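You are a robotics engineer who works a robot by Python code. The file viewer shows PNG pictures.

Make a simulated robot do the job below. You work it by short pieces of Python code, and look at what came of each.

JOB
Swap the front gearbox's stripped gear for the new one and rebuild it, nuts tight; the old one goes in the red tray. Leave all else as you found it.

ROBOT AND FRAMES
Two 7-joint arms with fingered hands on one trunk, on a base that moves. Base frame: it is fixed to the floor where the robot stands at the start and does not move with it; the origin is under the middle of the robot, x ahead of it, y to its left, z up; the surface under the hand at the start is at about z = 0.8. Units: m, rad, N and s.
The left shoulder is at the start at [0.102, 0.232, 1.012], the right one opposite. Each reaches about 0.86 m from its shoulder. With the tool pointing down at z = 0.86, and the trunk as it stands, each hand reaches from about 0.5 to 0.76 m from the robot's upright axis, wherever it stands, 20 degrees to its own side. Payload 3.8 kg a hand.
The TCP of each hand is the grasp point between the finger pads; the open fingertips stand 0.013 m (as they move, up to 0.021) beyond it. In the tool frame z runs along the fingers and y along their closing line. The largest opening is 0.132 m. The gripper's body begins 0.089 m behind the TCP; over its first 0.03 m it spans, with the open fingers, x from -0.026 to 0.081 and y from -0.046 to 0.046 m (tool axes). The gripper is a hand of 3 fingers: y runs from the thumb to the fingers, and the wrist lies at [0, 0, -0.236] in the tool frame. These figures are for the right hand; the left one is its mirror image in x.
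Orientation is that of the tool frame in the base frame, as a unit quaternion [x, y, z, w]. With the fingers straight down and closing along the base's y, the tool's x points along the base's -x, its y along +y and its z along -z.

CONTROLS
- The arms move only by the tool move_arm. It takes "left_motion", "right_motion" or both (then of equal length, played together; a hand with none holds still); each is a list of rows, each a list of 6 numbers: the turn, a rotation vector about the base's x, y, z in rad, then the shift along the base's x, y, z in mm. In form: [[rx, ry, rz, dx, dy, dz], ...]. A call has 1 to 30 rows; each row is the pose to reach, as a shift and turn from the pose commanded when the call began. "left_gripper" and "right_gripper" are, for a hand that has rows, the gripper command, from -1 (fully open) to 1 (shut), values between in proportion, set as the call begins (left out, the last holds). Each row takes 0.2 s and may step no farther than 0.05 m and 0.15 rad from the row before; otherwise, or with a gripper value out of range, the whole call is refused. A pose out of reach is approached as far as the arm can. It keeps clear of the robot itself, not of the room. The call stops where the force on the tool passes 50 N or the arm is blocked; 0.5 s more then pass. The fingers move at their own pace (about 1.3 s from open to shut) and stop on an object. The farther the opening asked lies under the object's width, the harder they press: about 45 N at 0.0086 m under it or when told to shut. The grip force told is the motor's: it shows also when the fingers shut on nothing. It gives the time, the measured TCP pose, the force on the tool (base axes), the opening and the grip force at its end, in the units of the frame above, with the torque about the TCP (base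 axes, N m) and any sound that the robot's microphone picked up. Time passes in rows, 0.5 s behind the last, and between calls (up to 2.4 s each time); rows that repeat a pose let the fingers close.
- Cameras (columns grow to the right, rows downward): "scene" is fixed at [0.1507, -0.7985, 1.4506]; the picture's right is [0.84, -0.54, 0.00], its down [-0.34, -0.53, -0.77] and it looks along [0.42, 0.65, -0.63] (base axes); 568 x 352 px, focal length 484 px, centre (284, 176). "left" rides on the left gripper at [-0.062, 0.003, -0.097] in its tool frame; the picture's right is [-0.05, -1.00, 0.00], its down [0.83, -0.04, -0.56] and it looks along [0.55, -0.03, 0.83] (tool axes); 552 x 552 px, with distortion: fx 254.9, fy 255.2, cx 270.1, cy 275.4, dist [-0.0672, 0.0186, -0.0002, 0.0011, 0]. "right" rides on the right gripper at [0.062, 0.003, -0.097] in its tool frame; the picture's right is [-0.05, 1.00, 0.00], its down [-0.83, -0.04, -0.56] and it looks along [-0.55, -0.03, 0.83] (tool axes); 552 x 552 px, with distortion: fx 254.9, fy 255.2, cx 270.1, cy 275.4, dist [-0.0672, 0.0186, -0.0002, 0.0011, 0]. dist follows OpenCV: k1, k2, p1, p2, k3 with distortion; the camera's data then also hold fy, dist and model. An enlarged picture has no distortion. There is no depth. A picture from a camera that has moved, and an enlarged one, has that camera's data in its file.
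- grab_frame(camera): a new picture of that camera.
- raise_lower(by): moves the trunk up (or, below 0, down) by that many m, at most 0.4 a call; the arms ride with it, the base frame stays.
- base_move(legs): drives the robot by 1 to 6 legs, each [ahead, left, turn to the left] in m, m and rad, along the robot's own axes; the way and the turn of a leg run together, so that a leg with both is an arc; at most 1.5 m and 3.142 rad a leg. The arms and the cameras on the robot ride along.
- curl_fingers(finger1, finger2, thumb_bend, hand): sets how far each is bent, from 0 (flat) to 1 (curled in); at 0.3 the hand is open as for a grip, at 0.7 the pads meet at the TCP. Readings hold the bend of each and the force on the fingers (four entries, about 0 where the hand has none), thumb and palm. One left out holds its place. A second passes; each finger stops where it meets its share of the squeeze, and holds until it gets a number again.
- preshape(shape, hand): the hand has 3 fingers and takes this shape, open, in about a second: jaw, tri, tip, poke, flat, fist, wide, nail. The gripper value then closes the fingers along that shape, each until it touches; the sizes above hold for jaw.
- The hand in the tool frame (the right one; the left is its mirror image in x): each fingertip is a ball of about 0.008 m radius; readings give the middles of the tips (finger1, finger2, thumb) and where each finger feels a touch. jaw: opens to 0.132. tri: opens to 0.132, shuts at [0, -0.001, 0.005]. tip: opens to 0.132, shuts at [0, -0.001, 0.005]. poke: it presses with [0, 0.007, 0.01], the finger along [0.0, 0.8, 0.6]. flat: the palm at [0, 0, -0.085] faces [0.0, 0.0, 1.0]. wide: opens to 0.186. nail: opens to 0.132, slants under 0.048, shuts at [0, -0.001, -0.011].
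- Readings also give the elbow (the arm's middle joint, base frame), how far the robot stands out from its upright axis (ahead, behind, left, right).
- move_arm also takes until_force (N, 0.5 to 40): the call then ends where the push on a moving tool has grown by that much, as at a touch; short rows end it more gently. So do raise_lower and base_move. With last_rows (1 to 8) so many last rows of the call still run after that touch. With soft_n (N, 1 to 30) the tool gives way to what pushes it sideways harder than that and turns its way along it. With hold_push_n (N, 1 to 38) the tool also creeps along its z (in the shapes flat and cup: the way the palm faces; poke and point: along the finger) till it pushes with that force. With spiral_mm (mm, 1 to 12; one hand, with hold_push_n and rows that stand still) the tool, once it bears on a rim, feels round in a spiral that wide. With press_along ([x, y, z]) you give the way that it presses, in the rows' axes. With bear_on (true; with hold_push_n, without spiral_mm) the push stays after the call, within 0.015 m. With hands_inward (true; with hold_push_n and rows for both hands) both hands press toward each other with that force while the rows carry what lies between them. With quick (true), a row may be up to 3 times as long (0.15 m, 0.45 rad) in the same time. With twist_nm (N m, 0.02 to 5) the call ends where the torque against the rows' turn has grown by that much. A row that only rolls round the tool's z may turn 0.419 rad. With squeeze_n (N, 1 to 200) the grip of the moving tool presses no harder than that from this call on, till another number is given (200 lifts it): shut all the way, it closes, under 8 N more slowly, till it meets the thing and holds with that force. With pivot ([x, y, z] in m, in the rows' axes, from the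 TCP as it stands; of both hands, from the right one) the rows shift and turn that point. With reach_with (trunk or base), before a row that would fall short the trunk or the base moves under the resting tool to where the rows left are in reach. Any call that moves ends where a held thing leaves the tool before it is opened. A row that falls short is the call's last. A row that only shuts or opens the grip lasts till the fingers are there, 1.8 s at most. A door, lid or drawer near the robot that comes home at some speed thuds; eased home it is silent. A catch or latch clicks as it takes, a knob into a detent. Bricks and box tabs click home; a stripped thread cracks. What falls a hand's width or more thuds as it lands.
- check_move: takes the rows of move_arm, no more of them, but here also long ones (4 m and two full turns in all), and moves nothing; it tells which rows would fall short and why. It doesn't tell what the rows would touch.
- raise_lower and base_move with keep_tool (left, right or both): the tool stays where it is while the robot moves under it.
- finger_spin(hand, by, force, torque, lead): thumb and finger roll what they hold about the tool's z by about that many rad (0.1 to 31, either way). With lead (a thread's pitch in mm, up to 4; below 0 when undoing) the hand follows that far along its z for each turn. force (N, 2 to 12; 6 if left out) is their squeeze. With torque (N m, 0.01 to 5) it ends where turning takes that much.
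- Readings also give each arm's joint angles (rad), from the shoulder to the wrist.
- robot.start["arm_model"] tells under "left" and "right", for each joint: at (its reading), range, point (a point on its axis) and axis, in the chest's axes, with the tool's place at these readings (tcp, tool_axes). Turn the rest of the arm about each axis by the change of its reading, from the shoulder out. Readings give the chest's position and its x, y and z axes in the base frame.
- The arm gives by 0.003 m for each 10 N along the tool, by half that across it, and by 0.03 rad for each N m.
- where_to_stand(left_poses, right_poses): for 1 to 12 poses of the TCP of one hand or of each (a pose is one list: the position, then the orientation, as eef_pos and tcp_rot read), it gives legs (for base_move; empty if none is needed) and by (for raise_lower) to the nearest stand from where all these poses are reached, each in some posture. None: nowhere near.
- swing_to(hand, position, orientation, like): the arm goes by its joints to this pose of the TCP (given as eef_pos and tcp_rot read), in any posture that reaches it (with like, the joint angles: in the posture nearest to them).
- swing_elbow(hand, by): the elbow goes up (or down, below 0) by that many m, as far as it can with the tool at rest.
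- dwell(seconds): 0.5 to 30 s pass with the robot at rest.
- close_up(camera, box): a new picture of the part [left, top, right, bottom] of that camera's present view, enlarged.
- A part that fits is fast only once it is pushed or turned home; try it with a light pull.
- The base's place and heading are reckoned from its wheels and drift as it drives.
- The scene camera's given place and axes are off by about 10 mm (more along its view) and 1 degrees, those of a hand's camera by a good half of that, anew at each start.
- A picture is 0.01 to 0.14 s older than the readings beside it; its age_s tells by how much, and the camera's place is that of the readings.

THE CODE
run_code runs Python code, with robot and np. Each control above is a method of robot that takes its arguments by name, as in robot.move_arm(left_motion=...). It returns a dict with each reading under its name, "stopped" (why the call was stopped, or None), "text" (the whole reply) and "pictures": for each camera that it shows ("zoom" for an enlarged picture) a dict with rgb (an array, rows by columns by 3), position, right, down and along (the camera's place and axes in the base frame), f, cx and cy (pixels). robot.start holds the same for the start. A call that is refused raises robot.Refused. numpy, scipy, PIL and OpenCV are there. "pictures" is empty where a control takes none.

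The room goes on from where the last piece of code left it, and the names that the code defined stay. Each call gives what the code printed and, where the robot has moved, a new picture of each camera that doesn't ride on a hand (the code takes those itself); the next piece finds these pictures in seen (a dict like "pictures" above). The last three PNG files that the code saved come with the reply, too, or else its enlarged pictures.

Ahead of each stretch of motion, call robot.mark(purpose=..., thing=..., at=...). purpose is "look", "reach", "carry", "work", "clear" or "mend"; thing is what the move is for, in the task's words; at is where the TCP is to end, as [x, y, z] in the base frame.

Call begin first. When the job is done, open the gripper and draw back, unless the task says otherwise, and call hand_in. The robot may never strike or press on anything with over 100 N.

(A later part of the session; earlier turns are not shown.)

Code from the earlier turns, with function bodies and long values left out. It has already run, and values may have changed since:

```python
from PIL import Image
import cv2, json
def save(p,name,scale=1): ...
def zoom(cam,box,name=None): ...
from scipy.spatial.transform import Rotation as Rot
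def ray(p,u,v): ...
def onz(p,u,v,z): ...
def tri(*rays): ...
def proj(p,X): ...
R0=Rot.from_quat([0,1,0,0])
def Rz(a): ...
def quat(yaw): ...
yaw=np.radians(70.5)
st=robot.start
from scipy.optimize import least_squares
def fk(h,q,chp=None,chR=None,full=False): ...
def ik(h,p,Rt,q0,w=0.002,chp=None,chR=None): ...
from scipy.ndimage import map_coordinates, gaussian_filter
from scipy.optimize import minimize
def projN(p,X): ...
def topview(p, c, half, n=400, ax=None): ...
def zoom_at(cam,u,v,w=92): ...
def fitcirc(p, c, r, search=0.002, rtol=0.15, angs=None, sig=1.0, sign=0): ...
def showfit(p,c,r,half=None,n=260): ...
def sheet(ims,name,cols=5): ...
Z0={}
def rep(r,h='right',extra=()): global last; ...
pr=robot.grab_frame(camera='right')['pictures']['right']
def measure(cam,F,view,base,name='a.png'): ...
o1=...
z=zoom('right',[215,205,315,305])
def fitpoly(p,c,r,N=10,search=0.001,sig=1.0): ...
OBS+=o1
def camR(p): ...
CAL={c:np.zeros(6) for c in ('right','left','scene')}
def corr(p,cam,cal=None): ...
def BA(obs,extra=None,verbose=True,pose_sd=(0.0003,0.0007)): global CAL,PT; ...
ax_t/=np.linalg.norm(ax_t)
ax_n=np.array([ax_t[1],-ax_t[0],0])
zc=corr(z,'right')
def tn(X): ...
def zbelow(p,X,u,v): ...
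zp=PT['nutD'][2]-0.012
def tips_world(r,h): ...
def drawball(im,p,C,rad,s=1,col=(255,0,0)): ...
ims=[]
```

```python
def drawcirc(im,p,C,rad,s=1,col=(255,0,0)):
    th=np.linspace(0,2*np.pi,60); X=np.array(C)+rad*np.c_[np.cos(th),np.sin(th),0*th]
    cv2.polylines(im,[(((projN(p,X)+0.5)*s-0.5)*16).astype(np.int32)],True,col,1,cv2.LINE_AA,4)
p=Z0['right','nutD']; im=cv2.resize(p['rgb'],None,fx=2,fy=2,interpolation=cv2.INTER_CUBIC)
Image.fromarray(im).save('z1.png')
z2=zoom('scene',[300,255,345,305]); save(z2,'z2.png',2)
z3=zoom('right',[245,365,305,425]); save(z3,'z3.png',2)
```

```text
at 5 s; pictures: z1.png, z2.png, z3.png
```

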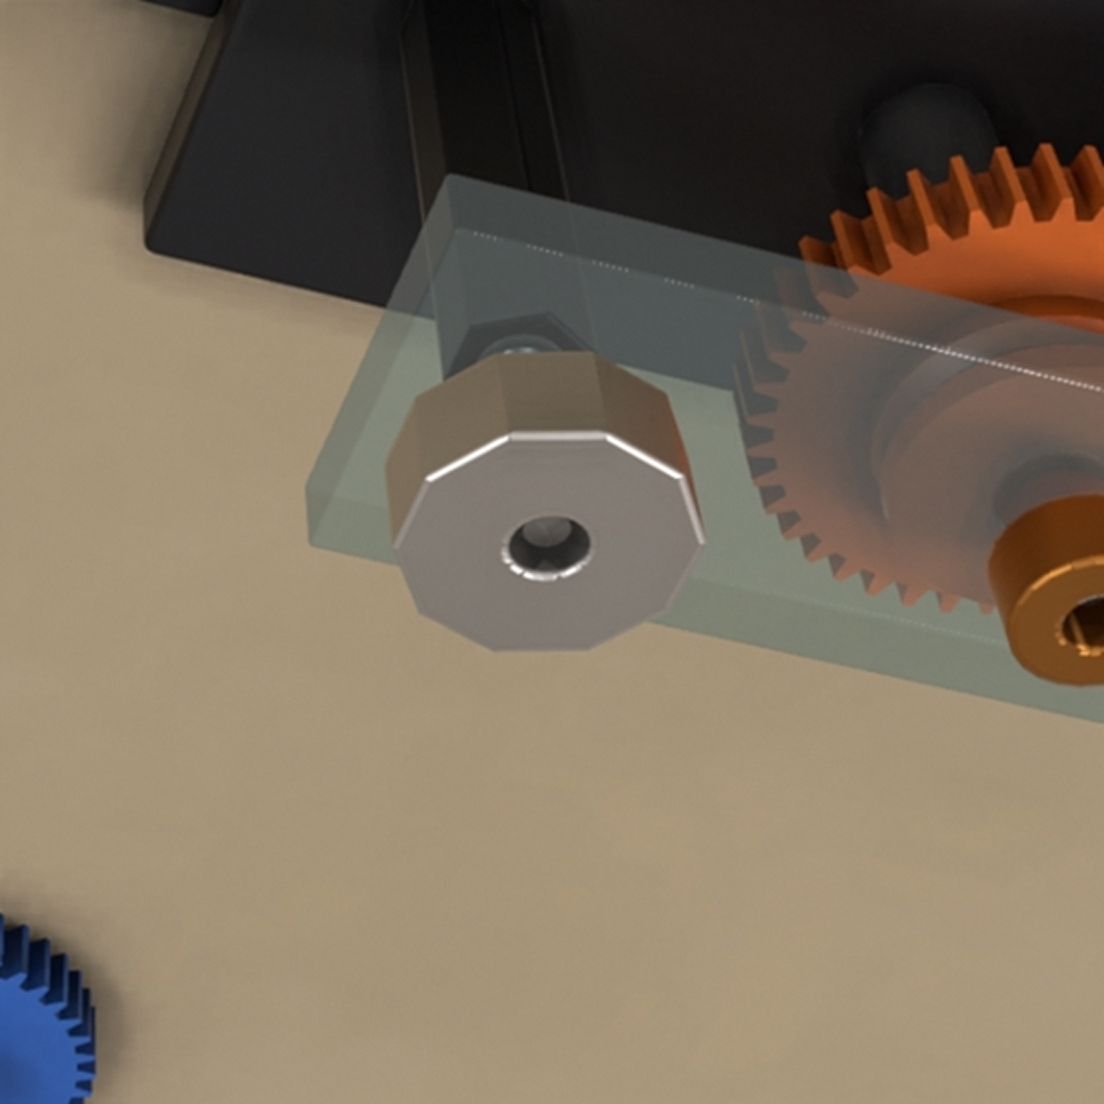

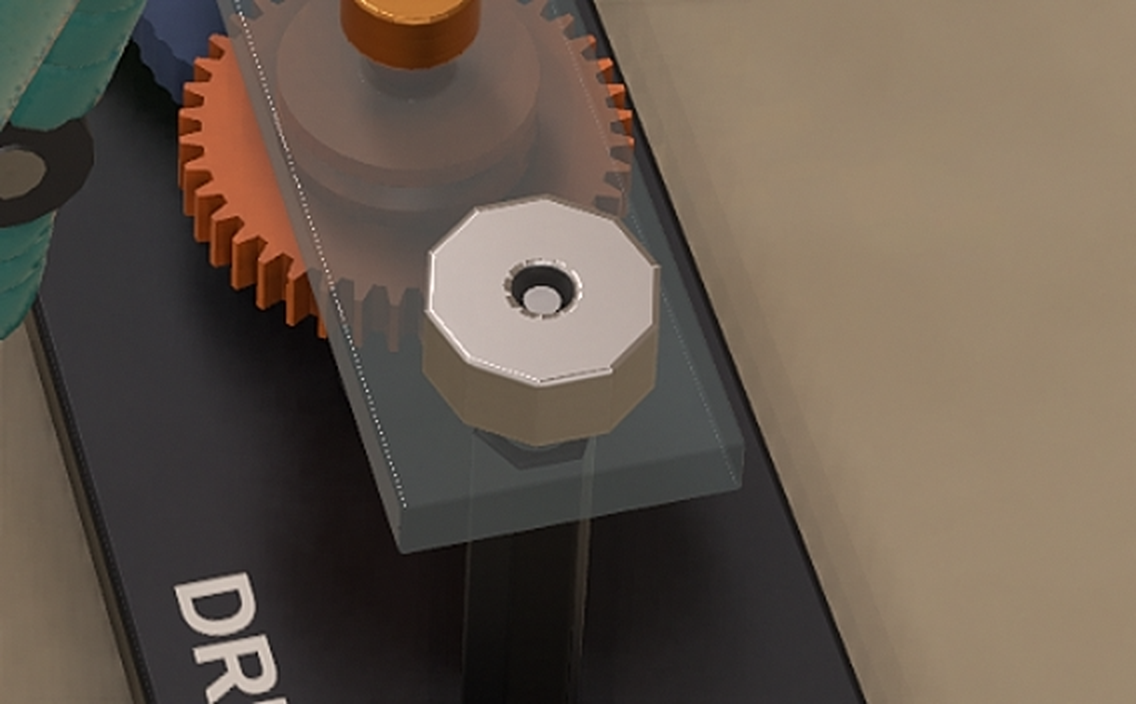

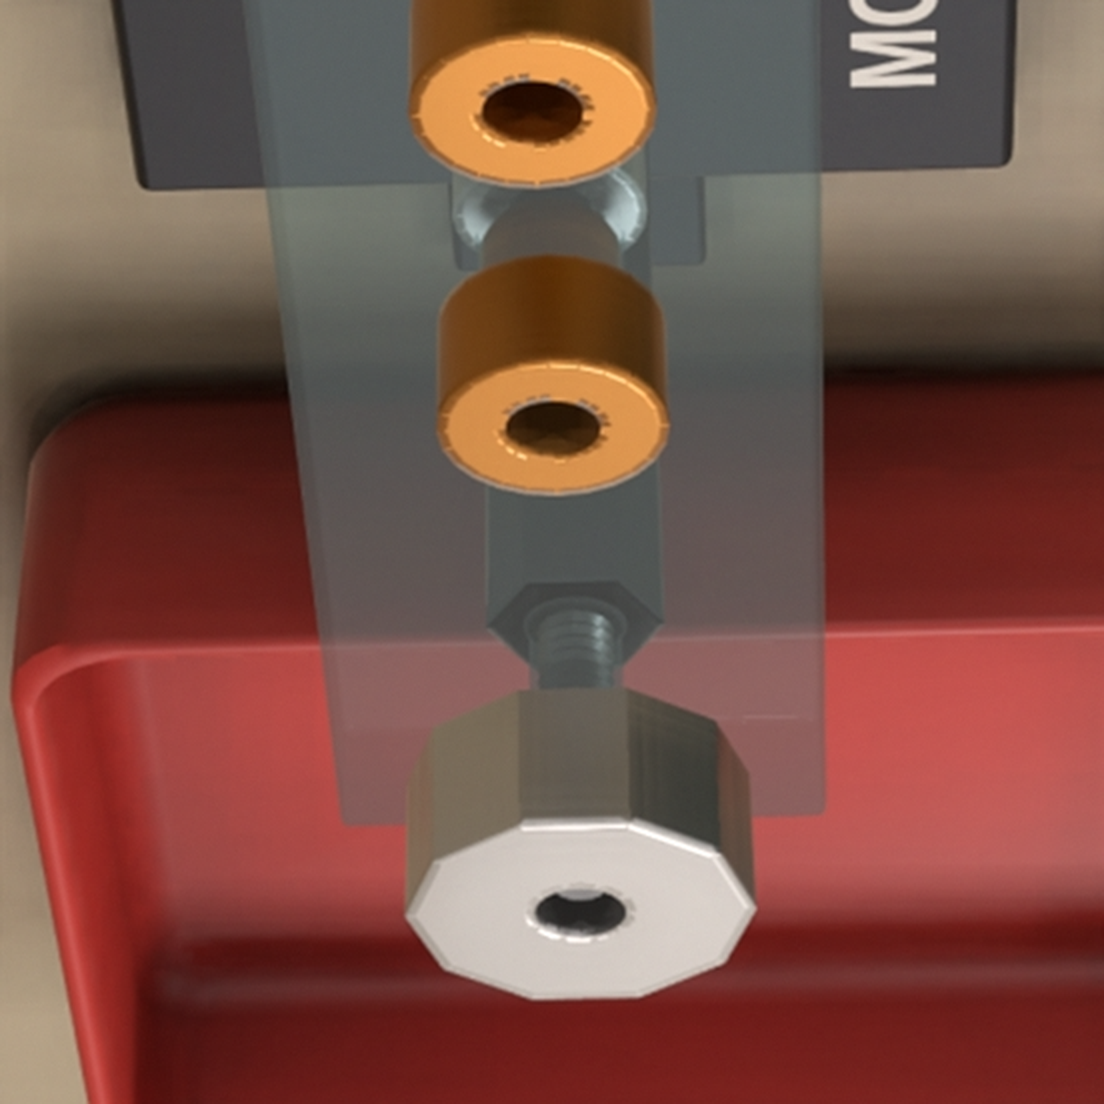

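```python
p0=corr(Z0['right','nutD'],'right')
for a,b in (((455,231),(815,253)),((309,545),(293,275)),((449,174),(810,211)),((306,490),(302,233))):
    X,e=tri(ray(p0,a[0]/2,a[1]/2),ray(zc,b[0]/2,b[1]/2)); print(tn(X),e)
YAW=np.radians(70.2)
Rt=(Rz(YAW)*R0).as_matrix()
for yy in (0,0.6,YAW):
  for p in ([0.531,-0.185,0.89],[0.525,-0.17,0.96],[0.45,0.12,0.96],[0.45,0.2,0.96]):
    q,e,mg,el=ik('left',np.array(p),(Rz(yy)*R0).as_matrix(),np.array(last['left_joint angles'])); print(round(yy,2),p,np.round(q,2),round(e,4),round(mg,2),np.round(el,2))
robot.mark(purpose='reach',thing='nut at the DRUM end',at=[0.4475,-0.4163,0.888])
r=rep(robot.preshape(shape='tip',hand='right'),'right',('fingertips','bend'))
robot.mark(purpose='reach',thing='nut at the MOTOR end',at=[0.531,-0.185,0.888])
r=rep(robot.preshape(shape='tip',hand='left'),'left',('fingertips','bend'))
save(robot.grab_frame(camera='right')['pictures']['right'],'r.png',1)
```

```text
[-13.9 -18.9 873.9] [0.00012386454208392105, 0.00012386454208394482]
[-13.7  19.1 873.5] [7.924106675643759e-05, 7.92410667564699e-05]
[-13.8 -18.9 866.2] [3.073778101460145e-05, 3.0737781014785086e-05]
[-13.8  19.1 866.3] [8.085986526238749e-05, 8.085986526243805e-05]
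0 [0.531, -0.185, 0.89] [ 2.51  0.06 -1.49  0.58 -1.21  1.65 -0.51] 0.0 0.35 [0.36 0.06 1.09]
0 [0.525, -0.17, 0.96] [ 2.62  0.1  -1.49  0.54 -1.14  1.76 -0.55] 0.0 0.25 [0.35 0.06 1.13]
0 [0.45, 0.12, 0.96] [ 2.48  1.17 -1.36  1.89 -1.1   1.7  -0.27] 0.0 0.31 [0.35 0.4  1.15]
0 [0.45, 0.2, 0.96] [ 2.43  1.39 -1.34  1.95 -1.11  1.75 -0.43] 0.0 0.26 [0.31 0.45 1.13]
0.6 [0.531, -0.185, 0.89] [ 2.51  0.06 -1.49  0.58 -1.21  1.65  0.09] 0.0 0.35 [0.36 0.06 1.09]
0.6 [0.525, -0.17, 0.96] [ 2.62  0.1  -1.49  0.54 -1.14  1.76  0.05] 0.0 0.25 [0.35 0.06 1.13]
0.6 [0.45, 0.12, 0.96] [ 2.48  1.17 -1.36  1.89 -1.1   1.7   0.33] 0.0 0.31 [0.35 0.4  1.15]
0.6 [0.45, 0.2, 0.96] [ 2.43  1.39 -1.34  1.95 -1.11  1.75  0.17] 0.0 0.26 [0.31 0.45 1.13]
1.23 [0.531, -0.185, 0.89] [ 2.51  0.06 -1.49  0.59 -1.21  1.65  0.71] 0.0 0.35 [0.36 0.06 1.09]
1.23 [0.525, -0.17, 0.96] [ 2.62  0.1  -1.49  0.54 -1.14  1.76  0.68] 0.0 0.25 [0.35 0.06 1.13]
1.23 [0.45, 0.12, 0.96] [ 2.48  1.17 -1.36  1.89 -1.1   1.7   0.96] 0.0 0.31 [0.35 0.4  1.15]
1.23 [0.45, 0.2, 0.96] [ 2.43  1.39 -1.34  1.95 -1.11  1.75  0.8 ] 0.0 0.26 [0.31 0.45 1.13]
t 6.1 stopped: None
right pos [0.44, -0.4448, 0.9652] ypr [70.21  0.13 -0.19] F [0.0, -0.3, -0.2] M [0.0, 0.0, 0.02] open 0.1317 grip 0.1 ff [0.0, 0.0, 0.1, 0.1, 0.1, 0.0]
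   fingertips [[0.0126, 0.0738, 0.0053], [-0.0122, 0.0738, 0.0052], [0.0005, -0.0752, 0.0041]]
   bend [0.3, 0.3, 0.3]
t 7.0 stopped: None
left pos [0.4357, -0.0651, 1.0047] ypr [ 0.11 -0.    0.11] F [0.1, 0.2, 0.2] M [-0.01, 0.0, 0.03] open 0.1321 grip 0.0 ff [0.0, 0.0, 0.1, 0.0, 0.0, 0.0]
   fingertips [[-0.0121, 0.0737, 0.0045], [0.0126, 0.0732, 0.005], [0.0002, -0.0754, 0.0037]]
   bend [0.3, 0.3, 0.3]
at 7 s; pictures: scene, r.png
```

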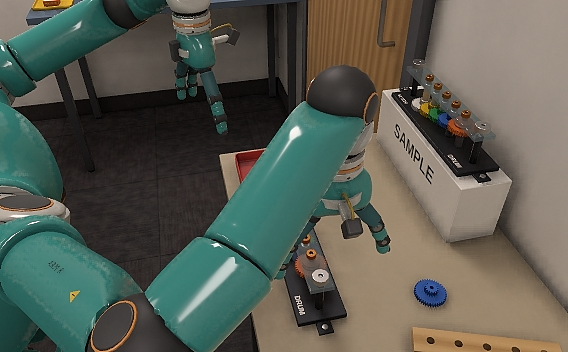

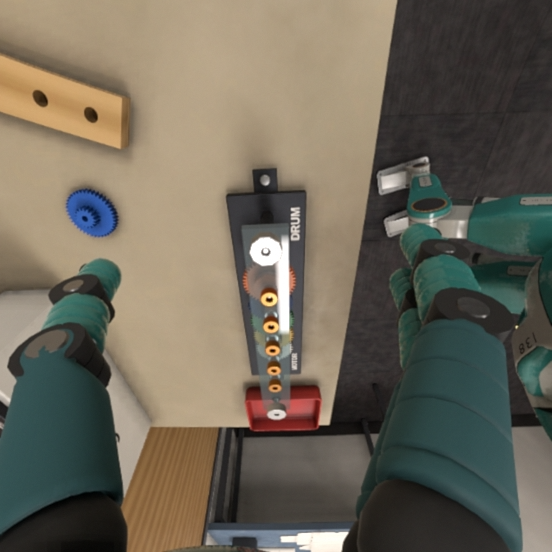

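```python
CMD={'right':(np.array([0.44,-0.445,0.965]),Rz(yaw)*R0),'left':(np.array(st['left_eef_pos']),R0)}
def G(op): return float(np.clip(1-op/0.066,-1,1))
def ori(y): return Rz(y)*R0
def smooth_path(p0,wps,blend=0.02):
    P_=[np.array(p0,float)]+[np.array(w,float) for w in wps]; pts=[P_[0]]
    for i in range(1,len(P_)-1):
        a,b,c=P_[i-1],P_[i],P_[i+1]; la,lc=np.linalg.norm(a-b),np.linalg.norm(c-b)
        if la<1e-6 or lc<1e-6: continue
        s=b+(a-b)/la*min(blend,la*0.5); e=b+(c-b)/lc*min(blend,lc*0.5)
        pts+=[(1-u)**2*s+2*u*(1-u)*b+u*u*e for u in np.linspace(0,1,12)]
    pts.append(P_[-1]); pts=np.array(pts); s=np.r_[0,np.cumsum(np.linalg.norm(np.diff(pts,axis=0),axis=1))]
    return pts,s
def prof(n):
    if n<=2: return np.arange(1,n+1)/n
    w=np.ones(n); k=min(2,n//3) if n<9 else 3
    for i in range(k): w[i]=w[-1-i]=(i+1)/(k+1)
    return np.cumsum(w)/w.sum()
def nrows(h,wps,Rend,step,blend):
    pts,s=smooth_path(CMD[h][0],wps,blend); ang=0 if Rend is None else (Rend*CMD[h][1].inv()).magnitude()
    for n in range(1,31):
        d=np.diff(np.r_[0,prof(n)]).max()
        if d*s[-1]<=step+1e-9 and d*ang<=0.135: return n
    return 30
def mkrows(h,wps,Rend,n,blend):
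    p0,Rs=CMD[h]; pts,s=smooth_path(p0,wps,blend); rv=np.zeros(3) if Rend is None else (Rend*Rs.inv()).as_rotvec()
    return [[float(v) for v in np.r_[rv*u,(np.array([np.interp(u*s[-1],s,pts[:,k]) for k in range(3)])-p0)*1000]] for u in prof(n)]
def sync(h,r=None):
    r=r or last; CMD[h]=(np.array(r[h+'_eef_pos']),CMD[h][1])
def go(right=None,left=None,step=0.04,blend=0.02,nmin=1,hold=0,extra=(),**kw):
    spec={h:s for h,s in (('right',right),('left',left)) if s is not None}
    n=max(nmin,max(nrows(h,s['p'],s.get('R'),step,blend) for h,s in spec.items())); a={}
    for h,s in spec.items():
        rows=mkrows(h,s['p'],s.get('R'),n,blend); a[h+'_motion']=rows+[rows[-1]]*hold
        if 'op' in s: a[h+'_gripper']=G(s['op'])
    r=robot.move_arm(**a,**kw)
    for h,s in spec.items(): CMD[h]=(np.array(s['p'][-1],float),s['R'] if s.get('R') is not None else CMD[h][1])
    rep(r,list(spec),extra)
    if r['stopped'] or 'hold_push_n' in kw or 'soft_n' in kw:
        for h in spec: sync(h)
    return r
def grab(cam): return robot.grab_frame(camera=cam)['pictures'][cam]
RW=ori(YAW)
robot.mark(purpose='reach',thing='the two nuts',at=[0.4475,-0.4163,0.915])
r=go(right=dict(p=[[0.4475,-0.4163,0.915]],R=RW,op=0.048),left=dict(p=[[0.530,-0.180,0.935]],R=RW,op=0.048),extra=('fingertips','joint angles'))
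pr=grab('right'); pl=grab('left'); save(pr,'r.png',2); save(pl,'l.png',2)
```

```text
t 10.0 stopped: None
right pos [0.449, -0.416, 0.915] ypr [70.21  0.07 -0.09] F [-0.4, -0.1, -0.5] M [-0.04, 0.0, 0.01] open 0.0473 grip 0.2 ff [0.1, 0.0, 0.1, 0.0, 0.0, 0.0]
   fingertips [[0.0117, 0.0326, 0.0056], [-0.0123, 0.0317, 0.0047], [0.0002, -0.0329, 0.0042]]
   joint angles [1.663, 1.855, -0.805, 1.855, -1.257, 1.754, 0.867]
left pos [0.5292, -0.1792, 0.9337] ypr [70.37  0.    0.  ] F [-0.1, -0.5, 0.0] M [0.04, 0.01, 0.0] open 0.0482 grip 0.0 ff [0.1, 0.0, 0.1, 0.0, 0.0, 0.1]
   fingertips [[-0.0116, 0.0304, 0.0052], [0.0119, 0.0314, 0.0049], [-0.0004, -0.0329, 0.0031]]
   joint angles [2.548, 0.066, -1.405, 0.534, -1.257, 1.744, 0.693]
  > left joints allow a turn about the tool's z of: [3.665, -2.269]
  > right joints allow a turn about the tool's z of: [2.094, -3.84]
at 10 s; pictures: scene, r.png, l.png
```

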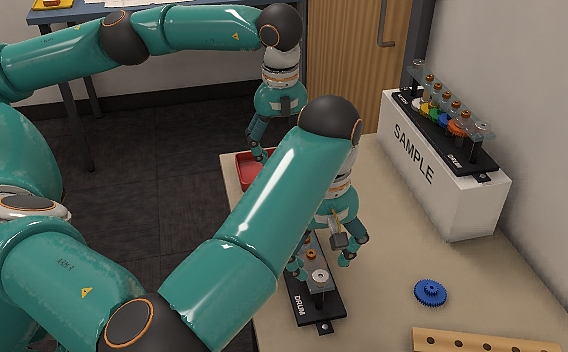

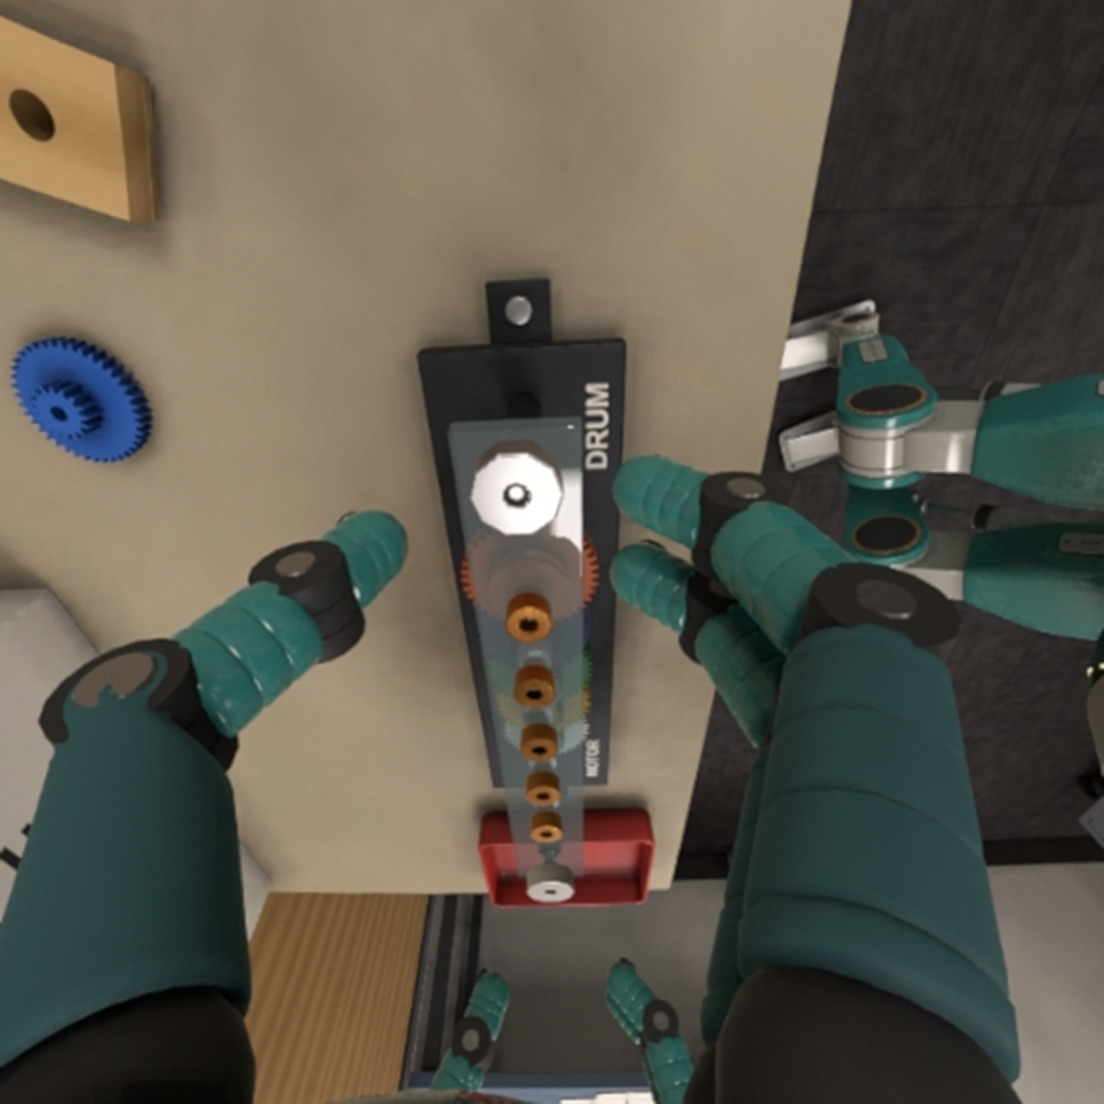

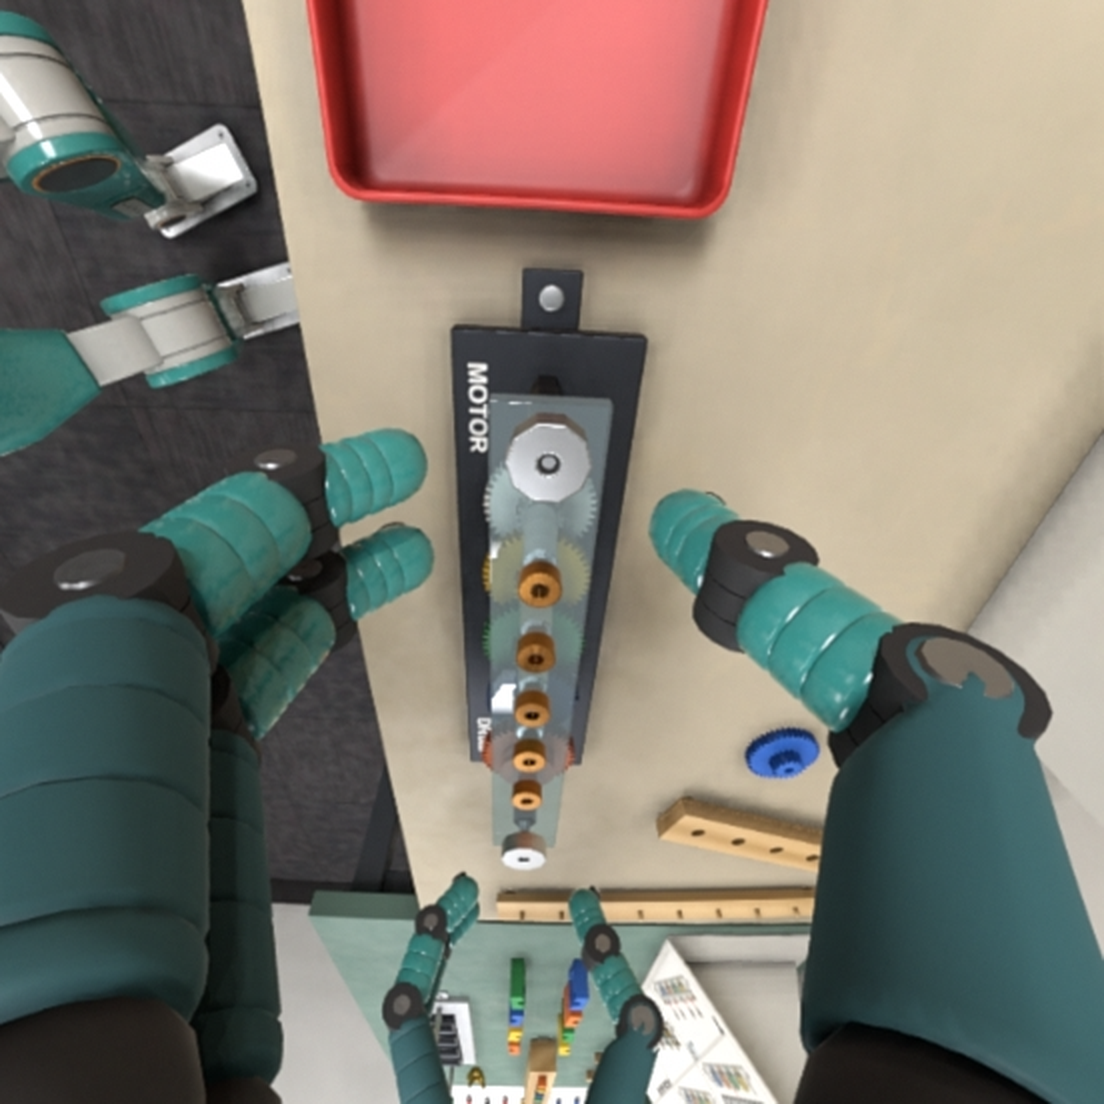

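```python
RAD={'b':0.0074,'n':0.0123,'s':0.0048,'h':0.0058}
def auto(cam,names,view,name='a.png',base=None,search=0.002):
    base=corr(base or grab(cam),cam); ims=[];out=[]
    for k in names:
        u,v=proj(base,PT[k]); p=zoom_at(cam,u,v); q=corr(p,cam)
        if k.startswith('nut'): c,rr,ph,s=fitpoly(q,PT[k],0.0122,search=search)
        else: c,rr,s=fitcirc(q,PT[k],0.0032 if k=='new' else RAD[k[0]],search=search,rtol=0.06)
        print(cam,k,np.round((c-PT[k])*1000,2),round(rr*1000,2),round(s,1)); im=showfit(q,c,rr); cv2.putText(im,cam+' '+k,(3,14),0,0.5,(255,255,0),1); ims.append(im)
        out.append(dict(cam=cam,k=k,p=p,c=c,r=rr,view=view,uv=projN(q,c)[0]))
    sheet(ims,name,6); return out
o2=auto('right',['nutD','b5','b4','b3','b2','b1','nutM','new','scrD','h1'],2,'a.png')
o3=auto('left',['nutD','b5','b4','b3','b2','b1','nutM','new','scrM','h1','h2'],2,'b.png',search=0.005)
zz=zoom('left',[310,460,402,552]); save(zz,'z1.png',1)
```

```text
right nutD [-0.83 -1.08  0.  ] 11.75 11.1
right b5 [-0.87 -1.37  0.  ] 7.98 6.1
right b4 [-0.97 -1.54  0.  ] 7.98 5.8
right b3 [-1.07 -1.76  0.  ] 7.95 5.5
right b2 [-0.85 -1.25  0.  ] 7.95 5.8
right b1 [-1.15 -1.63  0.  ] 7.98 7.4
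right nutM [-1.36 -1.87  0.  ] 12.51 10.7
right new [-0.48 -1.15  0.  ] 3.25 10.1
right scrD [-0.81 -1.36  0.  ] 4.66 9.9
right h1 [-0.53 -1.29  0.  ] 5.87 10.7
left nutD [-3.64 -4.61  0.  ] 12.46 7.5
left b5 [-3.43 -3.38  0.  ] 7.54 6.8
left b4 [-3.3 -2.9  0. ] 7.48 7.0
left b3 [-3.23 -2.32  0.  ] 7.44 5.4
left b2 [-2.94 -1.6   0.  ] 8.14 5.5
left b1 [-3.02 -1.41  0.  ] 8.14 6.4
left nutM [-3.09 -0.62  0.  ] 12.34 8.1
left new [-1.48 -2.67  0.  ] 3.23 9.7
left scrM [-2.77 -0.73  0.  ] 4.66 10.2
left h1 [-1.84 -3.6   0.  ] 5.84 8.9
left h2 [-1.43 -3.61  0.  ] 5.82 9.7
at 10 s; pictures: a.png, b.png, z1.png
```

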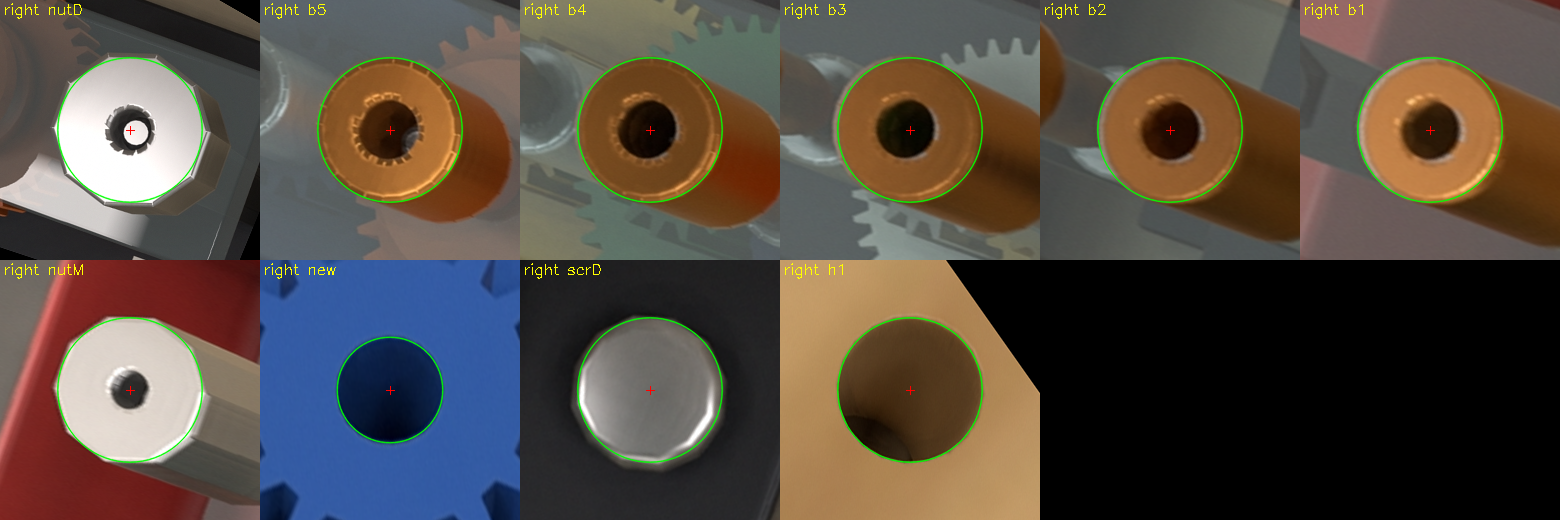

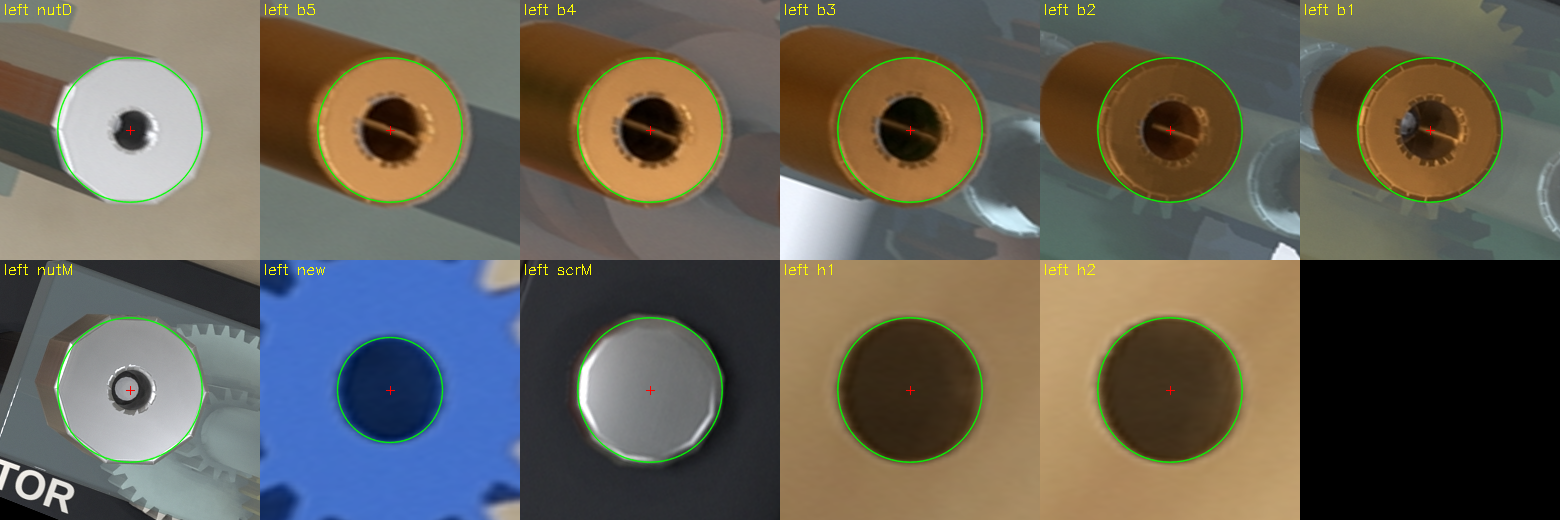

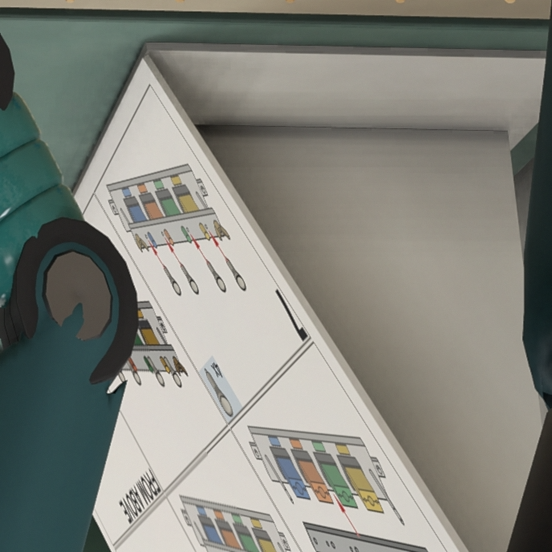

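```python
OBS+=o2+o3
for o in OBS:
    if o['k'][0]=='b': o['sd']=0.0003
BA(OBS,pose_sd=(0.0004,0.0015))
ims=[]
for cam,h in (('left','right'),('right','left'),('right','right'),('left','left')):
    T=tips_world(last,h); b=corr(grab(cam),cam)
    u,v=proj(b,T.mean(0)); p=zoom_at(cam,u,v,100 if cam!=h else 200); im=p['rgb'].copy()
    for C in T: drawball(im,corr(p,cam),C,0.008)
    ims.append(im)
sheet(ims,'a.png',2)
```

```text
right [ 6.4 -2.6 -1.4] [-0.2   0.01 -0.3 ] sd [0.8 2.1 3. ] [0.08 0.12 0.13]
left [-0.1  4.6  5.9] [-0.18 -0.13  0.19] sd [0.6 2.2 3. ] [0.12 0.13 0.13]
scene [ -3.2 -13.5   2.3] [ 0.49 -0.4   0.43] sd [2.6 3.3 3.4] [0.14 0.18 0.12]
b1 [ 0.5122 -0.2353  0.8837] sd [0.5 0.6 3.7]
b2 [ 0.5003 -0.2684  0.8836] sd [0.5 0.6 3.7]
b3 [ 0.4885 -0.3016  0.8837] sd [0.6 0.5 3.7]
b4 [ 0.4767 -0.3345  0.8837] sd [0.6 0.5 3.7]
b5 [ 0.4649 -0.3675  0.8837] sd [0.6 0.5 3.7]
h1 [ 0.5479 -0.5589  0.8208] sd [1.  1.  3.7]
h2 [ 0.5785 -0.5849  0.8208] sd [1.1 1.1 3.7]
h3 [ 0.609  -0.6109  0.8208] sd [1.2 1.2 3.7]
new [ 0.6206 -0.4904  0.8209] sd [1.  0.9 3.7]
nutD [ 0.4475 -0.4165  0.8896] sd [0.7 0.6 3.7]
nutM [ 0.5298 -0.1861  0.8896] sd [0.5 0.6 3.7]
scrD [ 0.436  -0.4497  0.8093] sd [0.7 0.7 3.7]
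scrM [ 0.5416 -0.153   0.8093] sd [0.6 0.5 3.7]
rms mm 0.055857256100615454 []
{('left', 0): (array([-0.01, -0.  ,  0.08]), array([ 0.2,  0.4, -0.2])), ('left', 2): (array([ 0.01,  0.03, -0.04]), array([-0.3, -0.4,  0.3])), ('right', 0): (array([ 0.04,  0.06, -0.01]), array([ 0.3, -0.1,  0.2])), ('right', 1): (array([ 0.1 , -0.59, -0.18]), array([ 0.6,  0.1, -1. ])), ('right', 2): (array([-0.11,  0.46,  0.18]), array([-1.1,  0. ,  0.6]))}
at 10 s; pictures: a.png
```

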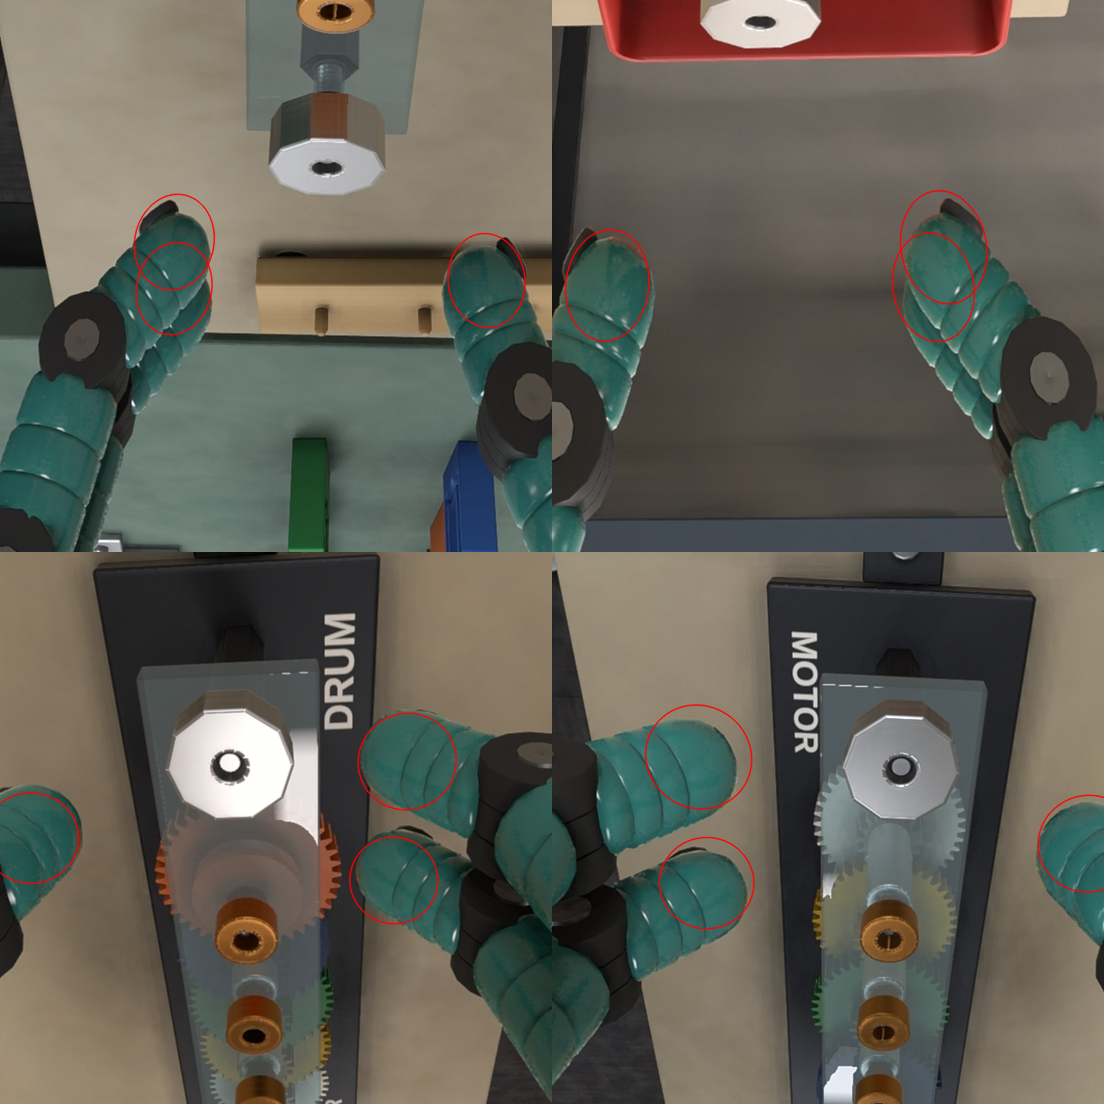

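```python
zprior=lambda cal,pt:[(pt['nutD'][2]-0.8878)/0.0007]
BA(OBS,extra=zprior,pose_sd=(0.0004,0.0015),verbose=False); print(CAL,PT['nutD'],PT['nutM'])
ax_t=PT['nutM']-PT['nutD']; ax_t[2]=0; ax_t/=np.linalg.norm(ax_t); ax_n=np.array([ax_t[1],-ax_t[0],0]); print(np.degrees(np.arctan2(ax_t[1],ax_t[0])))
gD=np.r_[PT['nutD'][:2],0.8895]; gM=np.r_[PT['nutM'][:2],0.8895]
robot.mark(purpose='reach',thing='the two nuts',at=list(gD))
r=go(right=dict(p=[gD],op=0.036),left=dict(p=[gM+[0,0,0.02],gM],op=0.036),step=0.012,extra=('fingertips',))
def intool(h,X,r=None):
    r=r or last; return np.round(Rot.from_quat(r[h+'_tcp_rot']).inv().apply(np.array(X)-r[h+'_eef_pos'])*1000,2)
o4=auto('right',['nutD','b5'],3,'a.png'); o5=auto('left',['nutM','b1'],3,'a.png')
print(intool('right',o4[0]['c']),intool('left',o5[0]['c']))
sheet([zoom_at('right',258,280,200)['rgb'],zoom_at('left',272,270,200)['rgb']],'b.png',2)
```

```text
{'right': array([ 0.0063, -0.0036, -0.0001, -0.0035,  0.0002, -0.0052]), 'left': array([-0.0001,  0.0037,  0.0073, -0.0031, -0.0021,  0.0033]), 'scene': array([-0.0031, -0.0123,  0.0032,  0.0085, -0.007 ,  0.0076])} [ 0.4475 -0.4165  0.8879] [ 0.5298 -0.1861  0.8879]
70.34697582188912
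t 11.3 stopped: None
right pos [0.4476, -0.4164, 0.8898] ypr [70.21  0.07 -0.09] F [-0.3, -0.7, 0.1] M [-0.03, 0.0, 0.01] open 0.0359 grip 0.0 ff [0.0, 0.0, 0.0, 0.0, 0.0, 0.0]
   fingertips [[0.0122, 0.0258, 0.0056], [-0.0118, 0.0253, 0.0053], [0.0003, -0.0271, 0.004]]
left pos [0.5282, -0.1853, 0.8894] ypr [70.37 -0.09 -0.07] F [0.9, 0.0, -0.4] M [-0.03, -0.01, -0.02] open 0.035 grip 0.1 ff [0.0, 0.0, 0.0, 0.0, 0.0, 0.0]
   fingertips [[-0.012, 0.0257, 0.0046], [0.0124, 0.0254, 0.0049], [-0.0006, -0.0268, 0.0045]]
  > left joints allow a turn about the tool's z of: [3.665, -2.269]
  > right joints allow a turn about the tool's z of: [2.094, -3.84]
right nutD [ 0.44 -0.47  0.  ] 11.71 10.8
right b5 [ 0.41 -0.67  0.  ] 7.97 5.6
left nutM [ 0.06 -0.55  0.  ] 11.82 9.5
left b1 [ 0.11 -0.59  0.  ] 8.04 6.0
[ 0.45 -0.51  1.94] [ 0.67 -1.99  1.54]
at 11 s; pictures: scene, a.png, b.png
```

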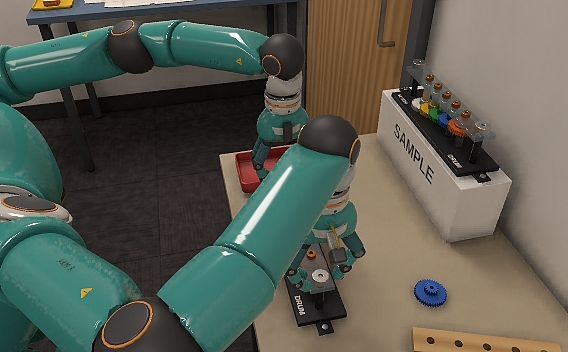

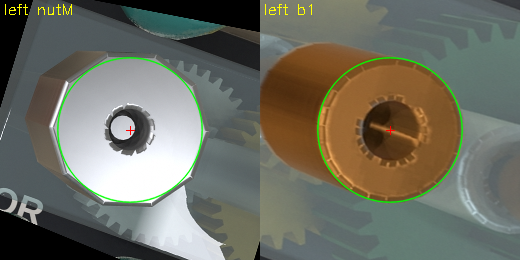

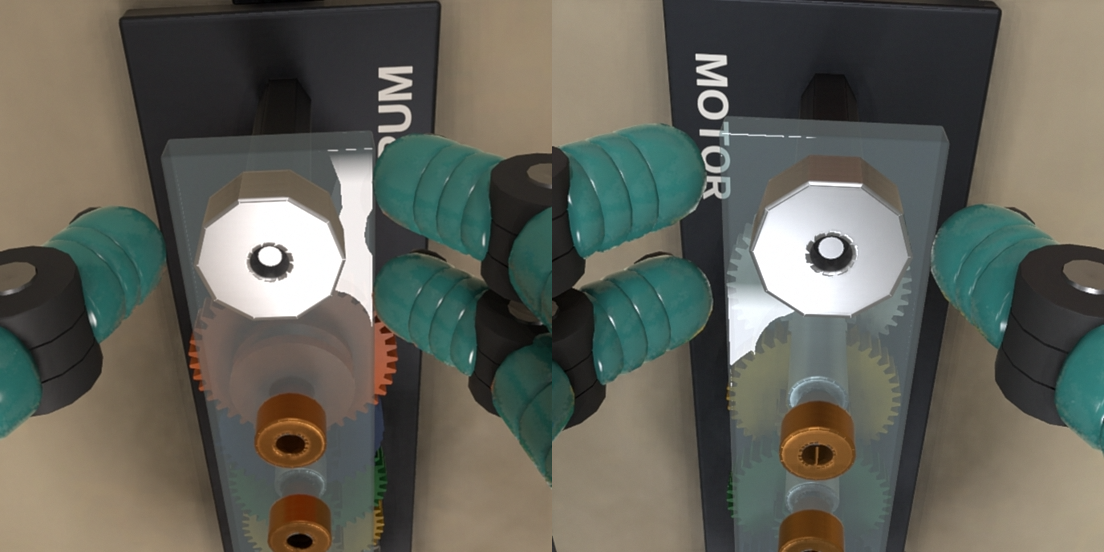

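```python
robot.mark(purpose='work',thing='nut at the DRUM end',at=list(gD+[0,0,0.001]))
r=rep(robot.finger_spin(hand='right',by=-6.3,force=8,lead=-1.0),'right',('fingertips',))
print([k for k in r if not k.startswith(('left_','right_'))])
sheet([zoom_at('right',258,280,200)['rgb'],zoom_at('left',262,440,80)['rgb']],'b.png',2)
```

```text
t 36.0 stopped: None
right pos [0.4495, -0.4146, 0.8901] ypr [-108.8    -0.13    0.19] F [0.0, 0.3, 0.3] M [0.0, 0.01, -0.01] open 0.0238 grip 0.0 ff [0.0, 0.0, 0.1, 0.0, 0.0, 0.0]
   fingertips [[0.0121, 0.0211, 0.0046], [-0.0121, 0.0199, 0.0059], [0.0004, -0.022, 0.0053]]
  > fingers rolled: -6.301
  > strokes: 3
['stopped', 'text', 'time', 'trunk travel left (down, up)', 'robot x, y, heading', 'stands out', 'chest position', 'chest axes', 'fingers rolled', 'strokes', 'pictures']
at 36 s; pictures: scene, b.png
```

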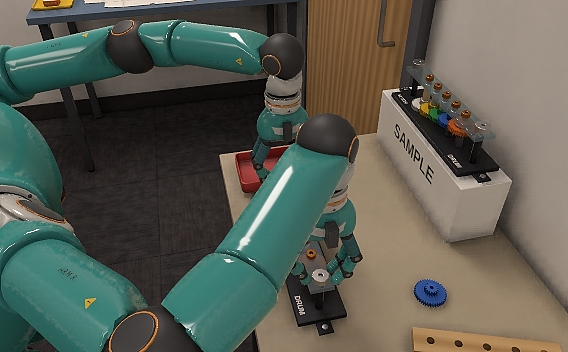

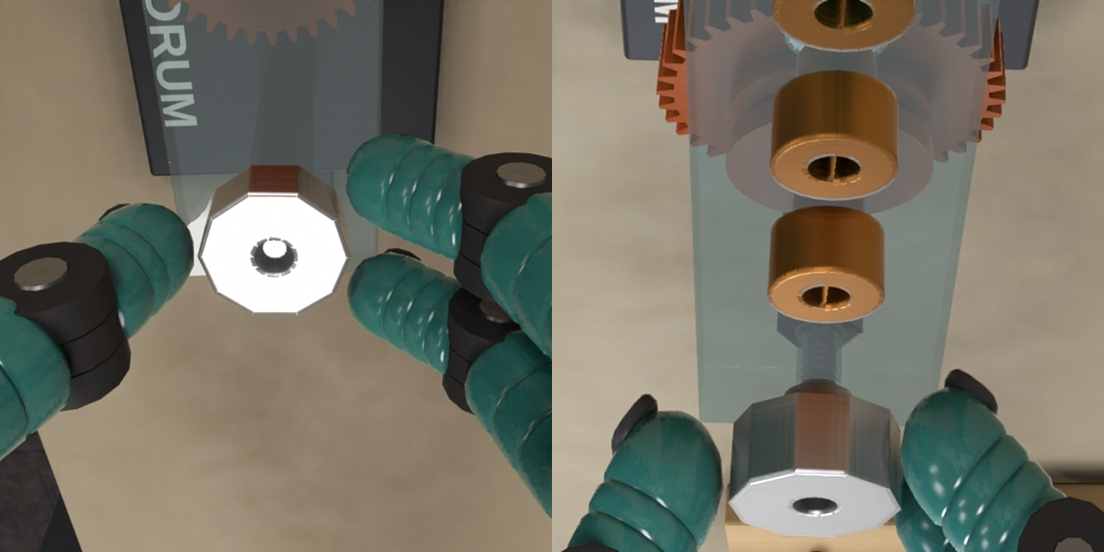

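```python
pr=grab('right'); save(pr,'r.png',1)
def nut_rise(cam,k,zguess):
    b=corr(grab(cam),cam); X=np.r_[PT[k][:2],zguess]; u,v=proj(b,X); p=corr(zoom_at(cam,u,v,70),cam)
    c,rr,ph,s=fitpoly(p,X,0.0122,search=0.003); Y,e=tri((p['position'],(c-p['position'])/np.linalg.norm(c-p['position'])),(X,np.array([0,0,1.])))
    print(cam,k,'z',Y[2],'miss',e[0],'r',rr,'phase',np.degrees(ph),s); return p,c,rr
p,c,rr=nut_rise('left','nutD',0.889)
p2,c2,rr2=nut_rise('scene','nutD',0.889)
o6=auto('right',['b5','b4','scrD'],4,'a.png',search=0.003)
pp=corr(zoom_at('right',258,273,92),'right'); c,rr,ph,s=fitpoly(pp,np.r_[PT['nutD'][:2],0.889],0.012,search=0.003); print(c,rr,np.degrees(ph),intool('right',c))
```

```text
left nutD z 0.8898829257194455 miss 0.00012257225271152992 r 0.01253798473883038 phase 30.698408172990092 7.466092113875916
scene nutD z 0.88888256187572 miss 1.4648607328100472e-05 r 0.011876438346920681 phase 31.729016927478337 8.03983308009408
right b5 [0.94 2.6  0.  ] 7.93 6.5
right b4 [0.86 2.5  0.  ] 7.93 5.7
right scrD [2.74 4.65 0.  ] -0.0 10.4
[ 0.4483 -0.4133  0.889 ] 0.011963874129556918 32.16235907257612 [ 0.86 -1.51  1.09]
at 36 s; pictures: r.png, a.png
```

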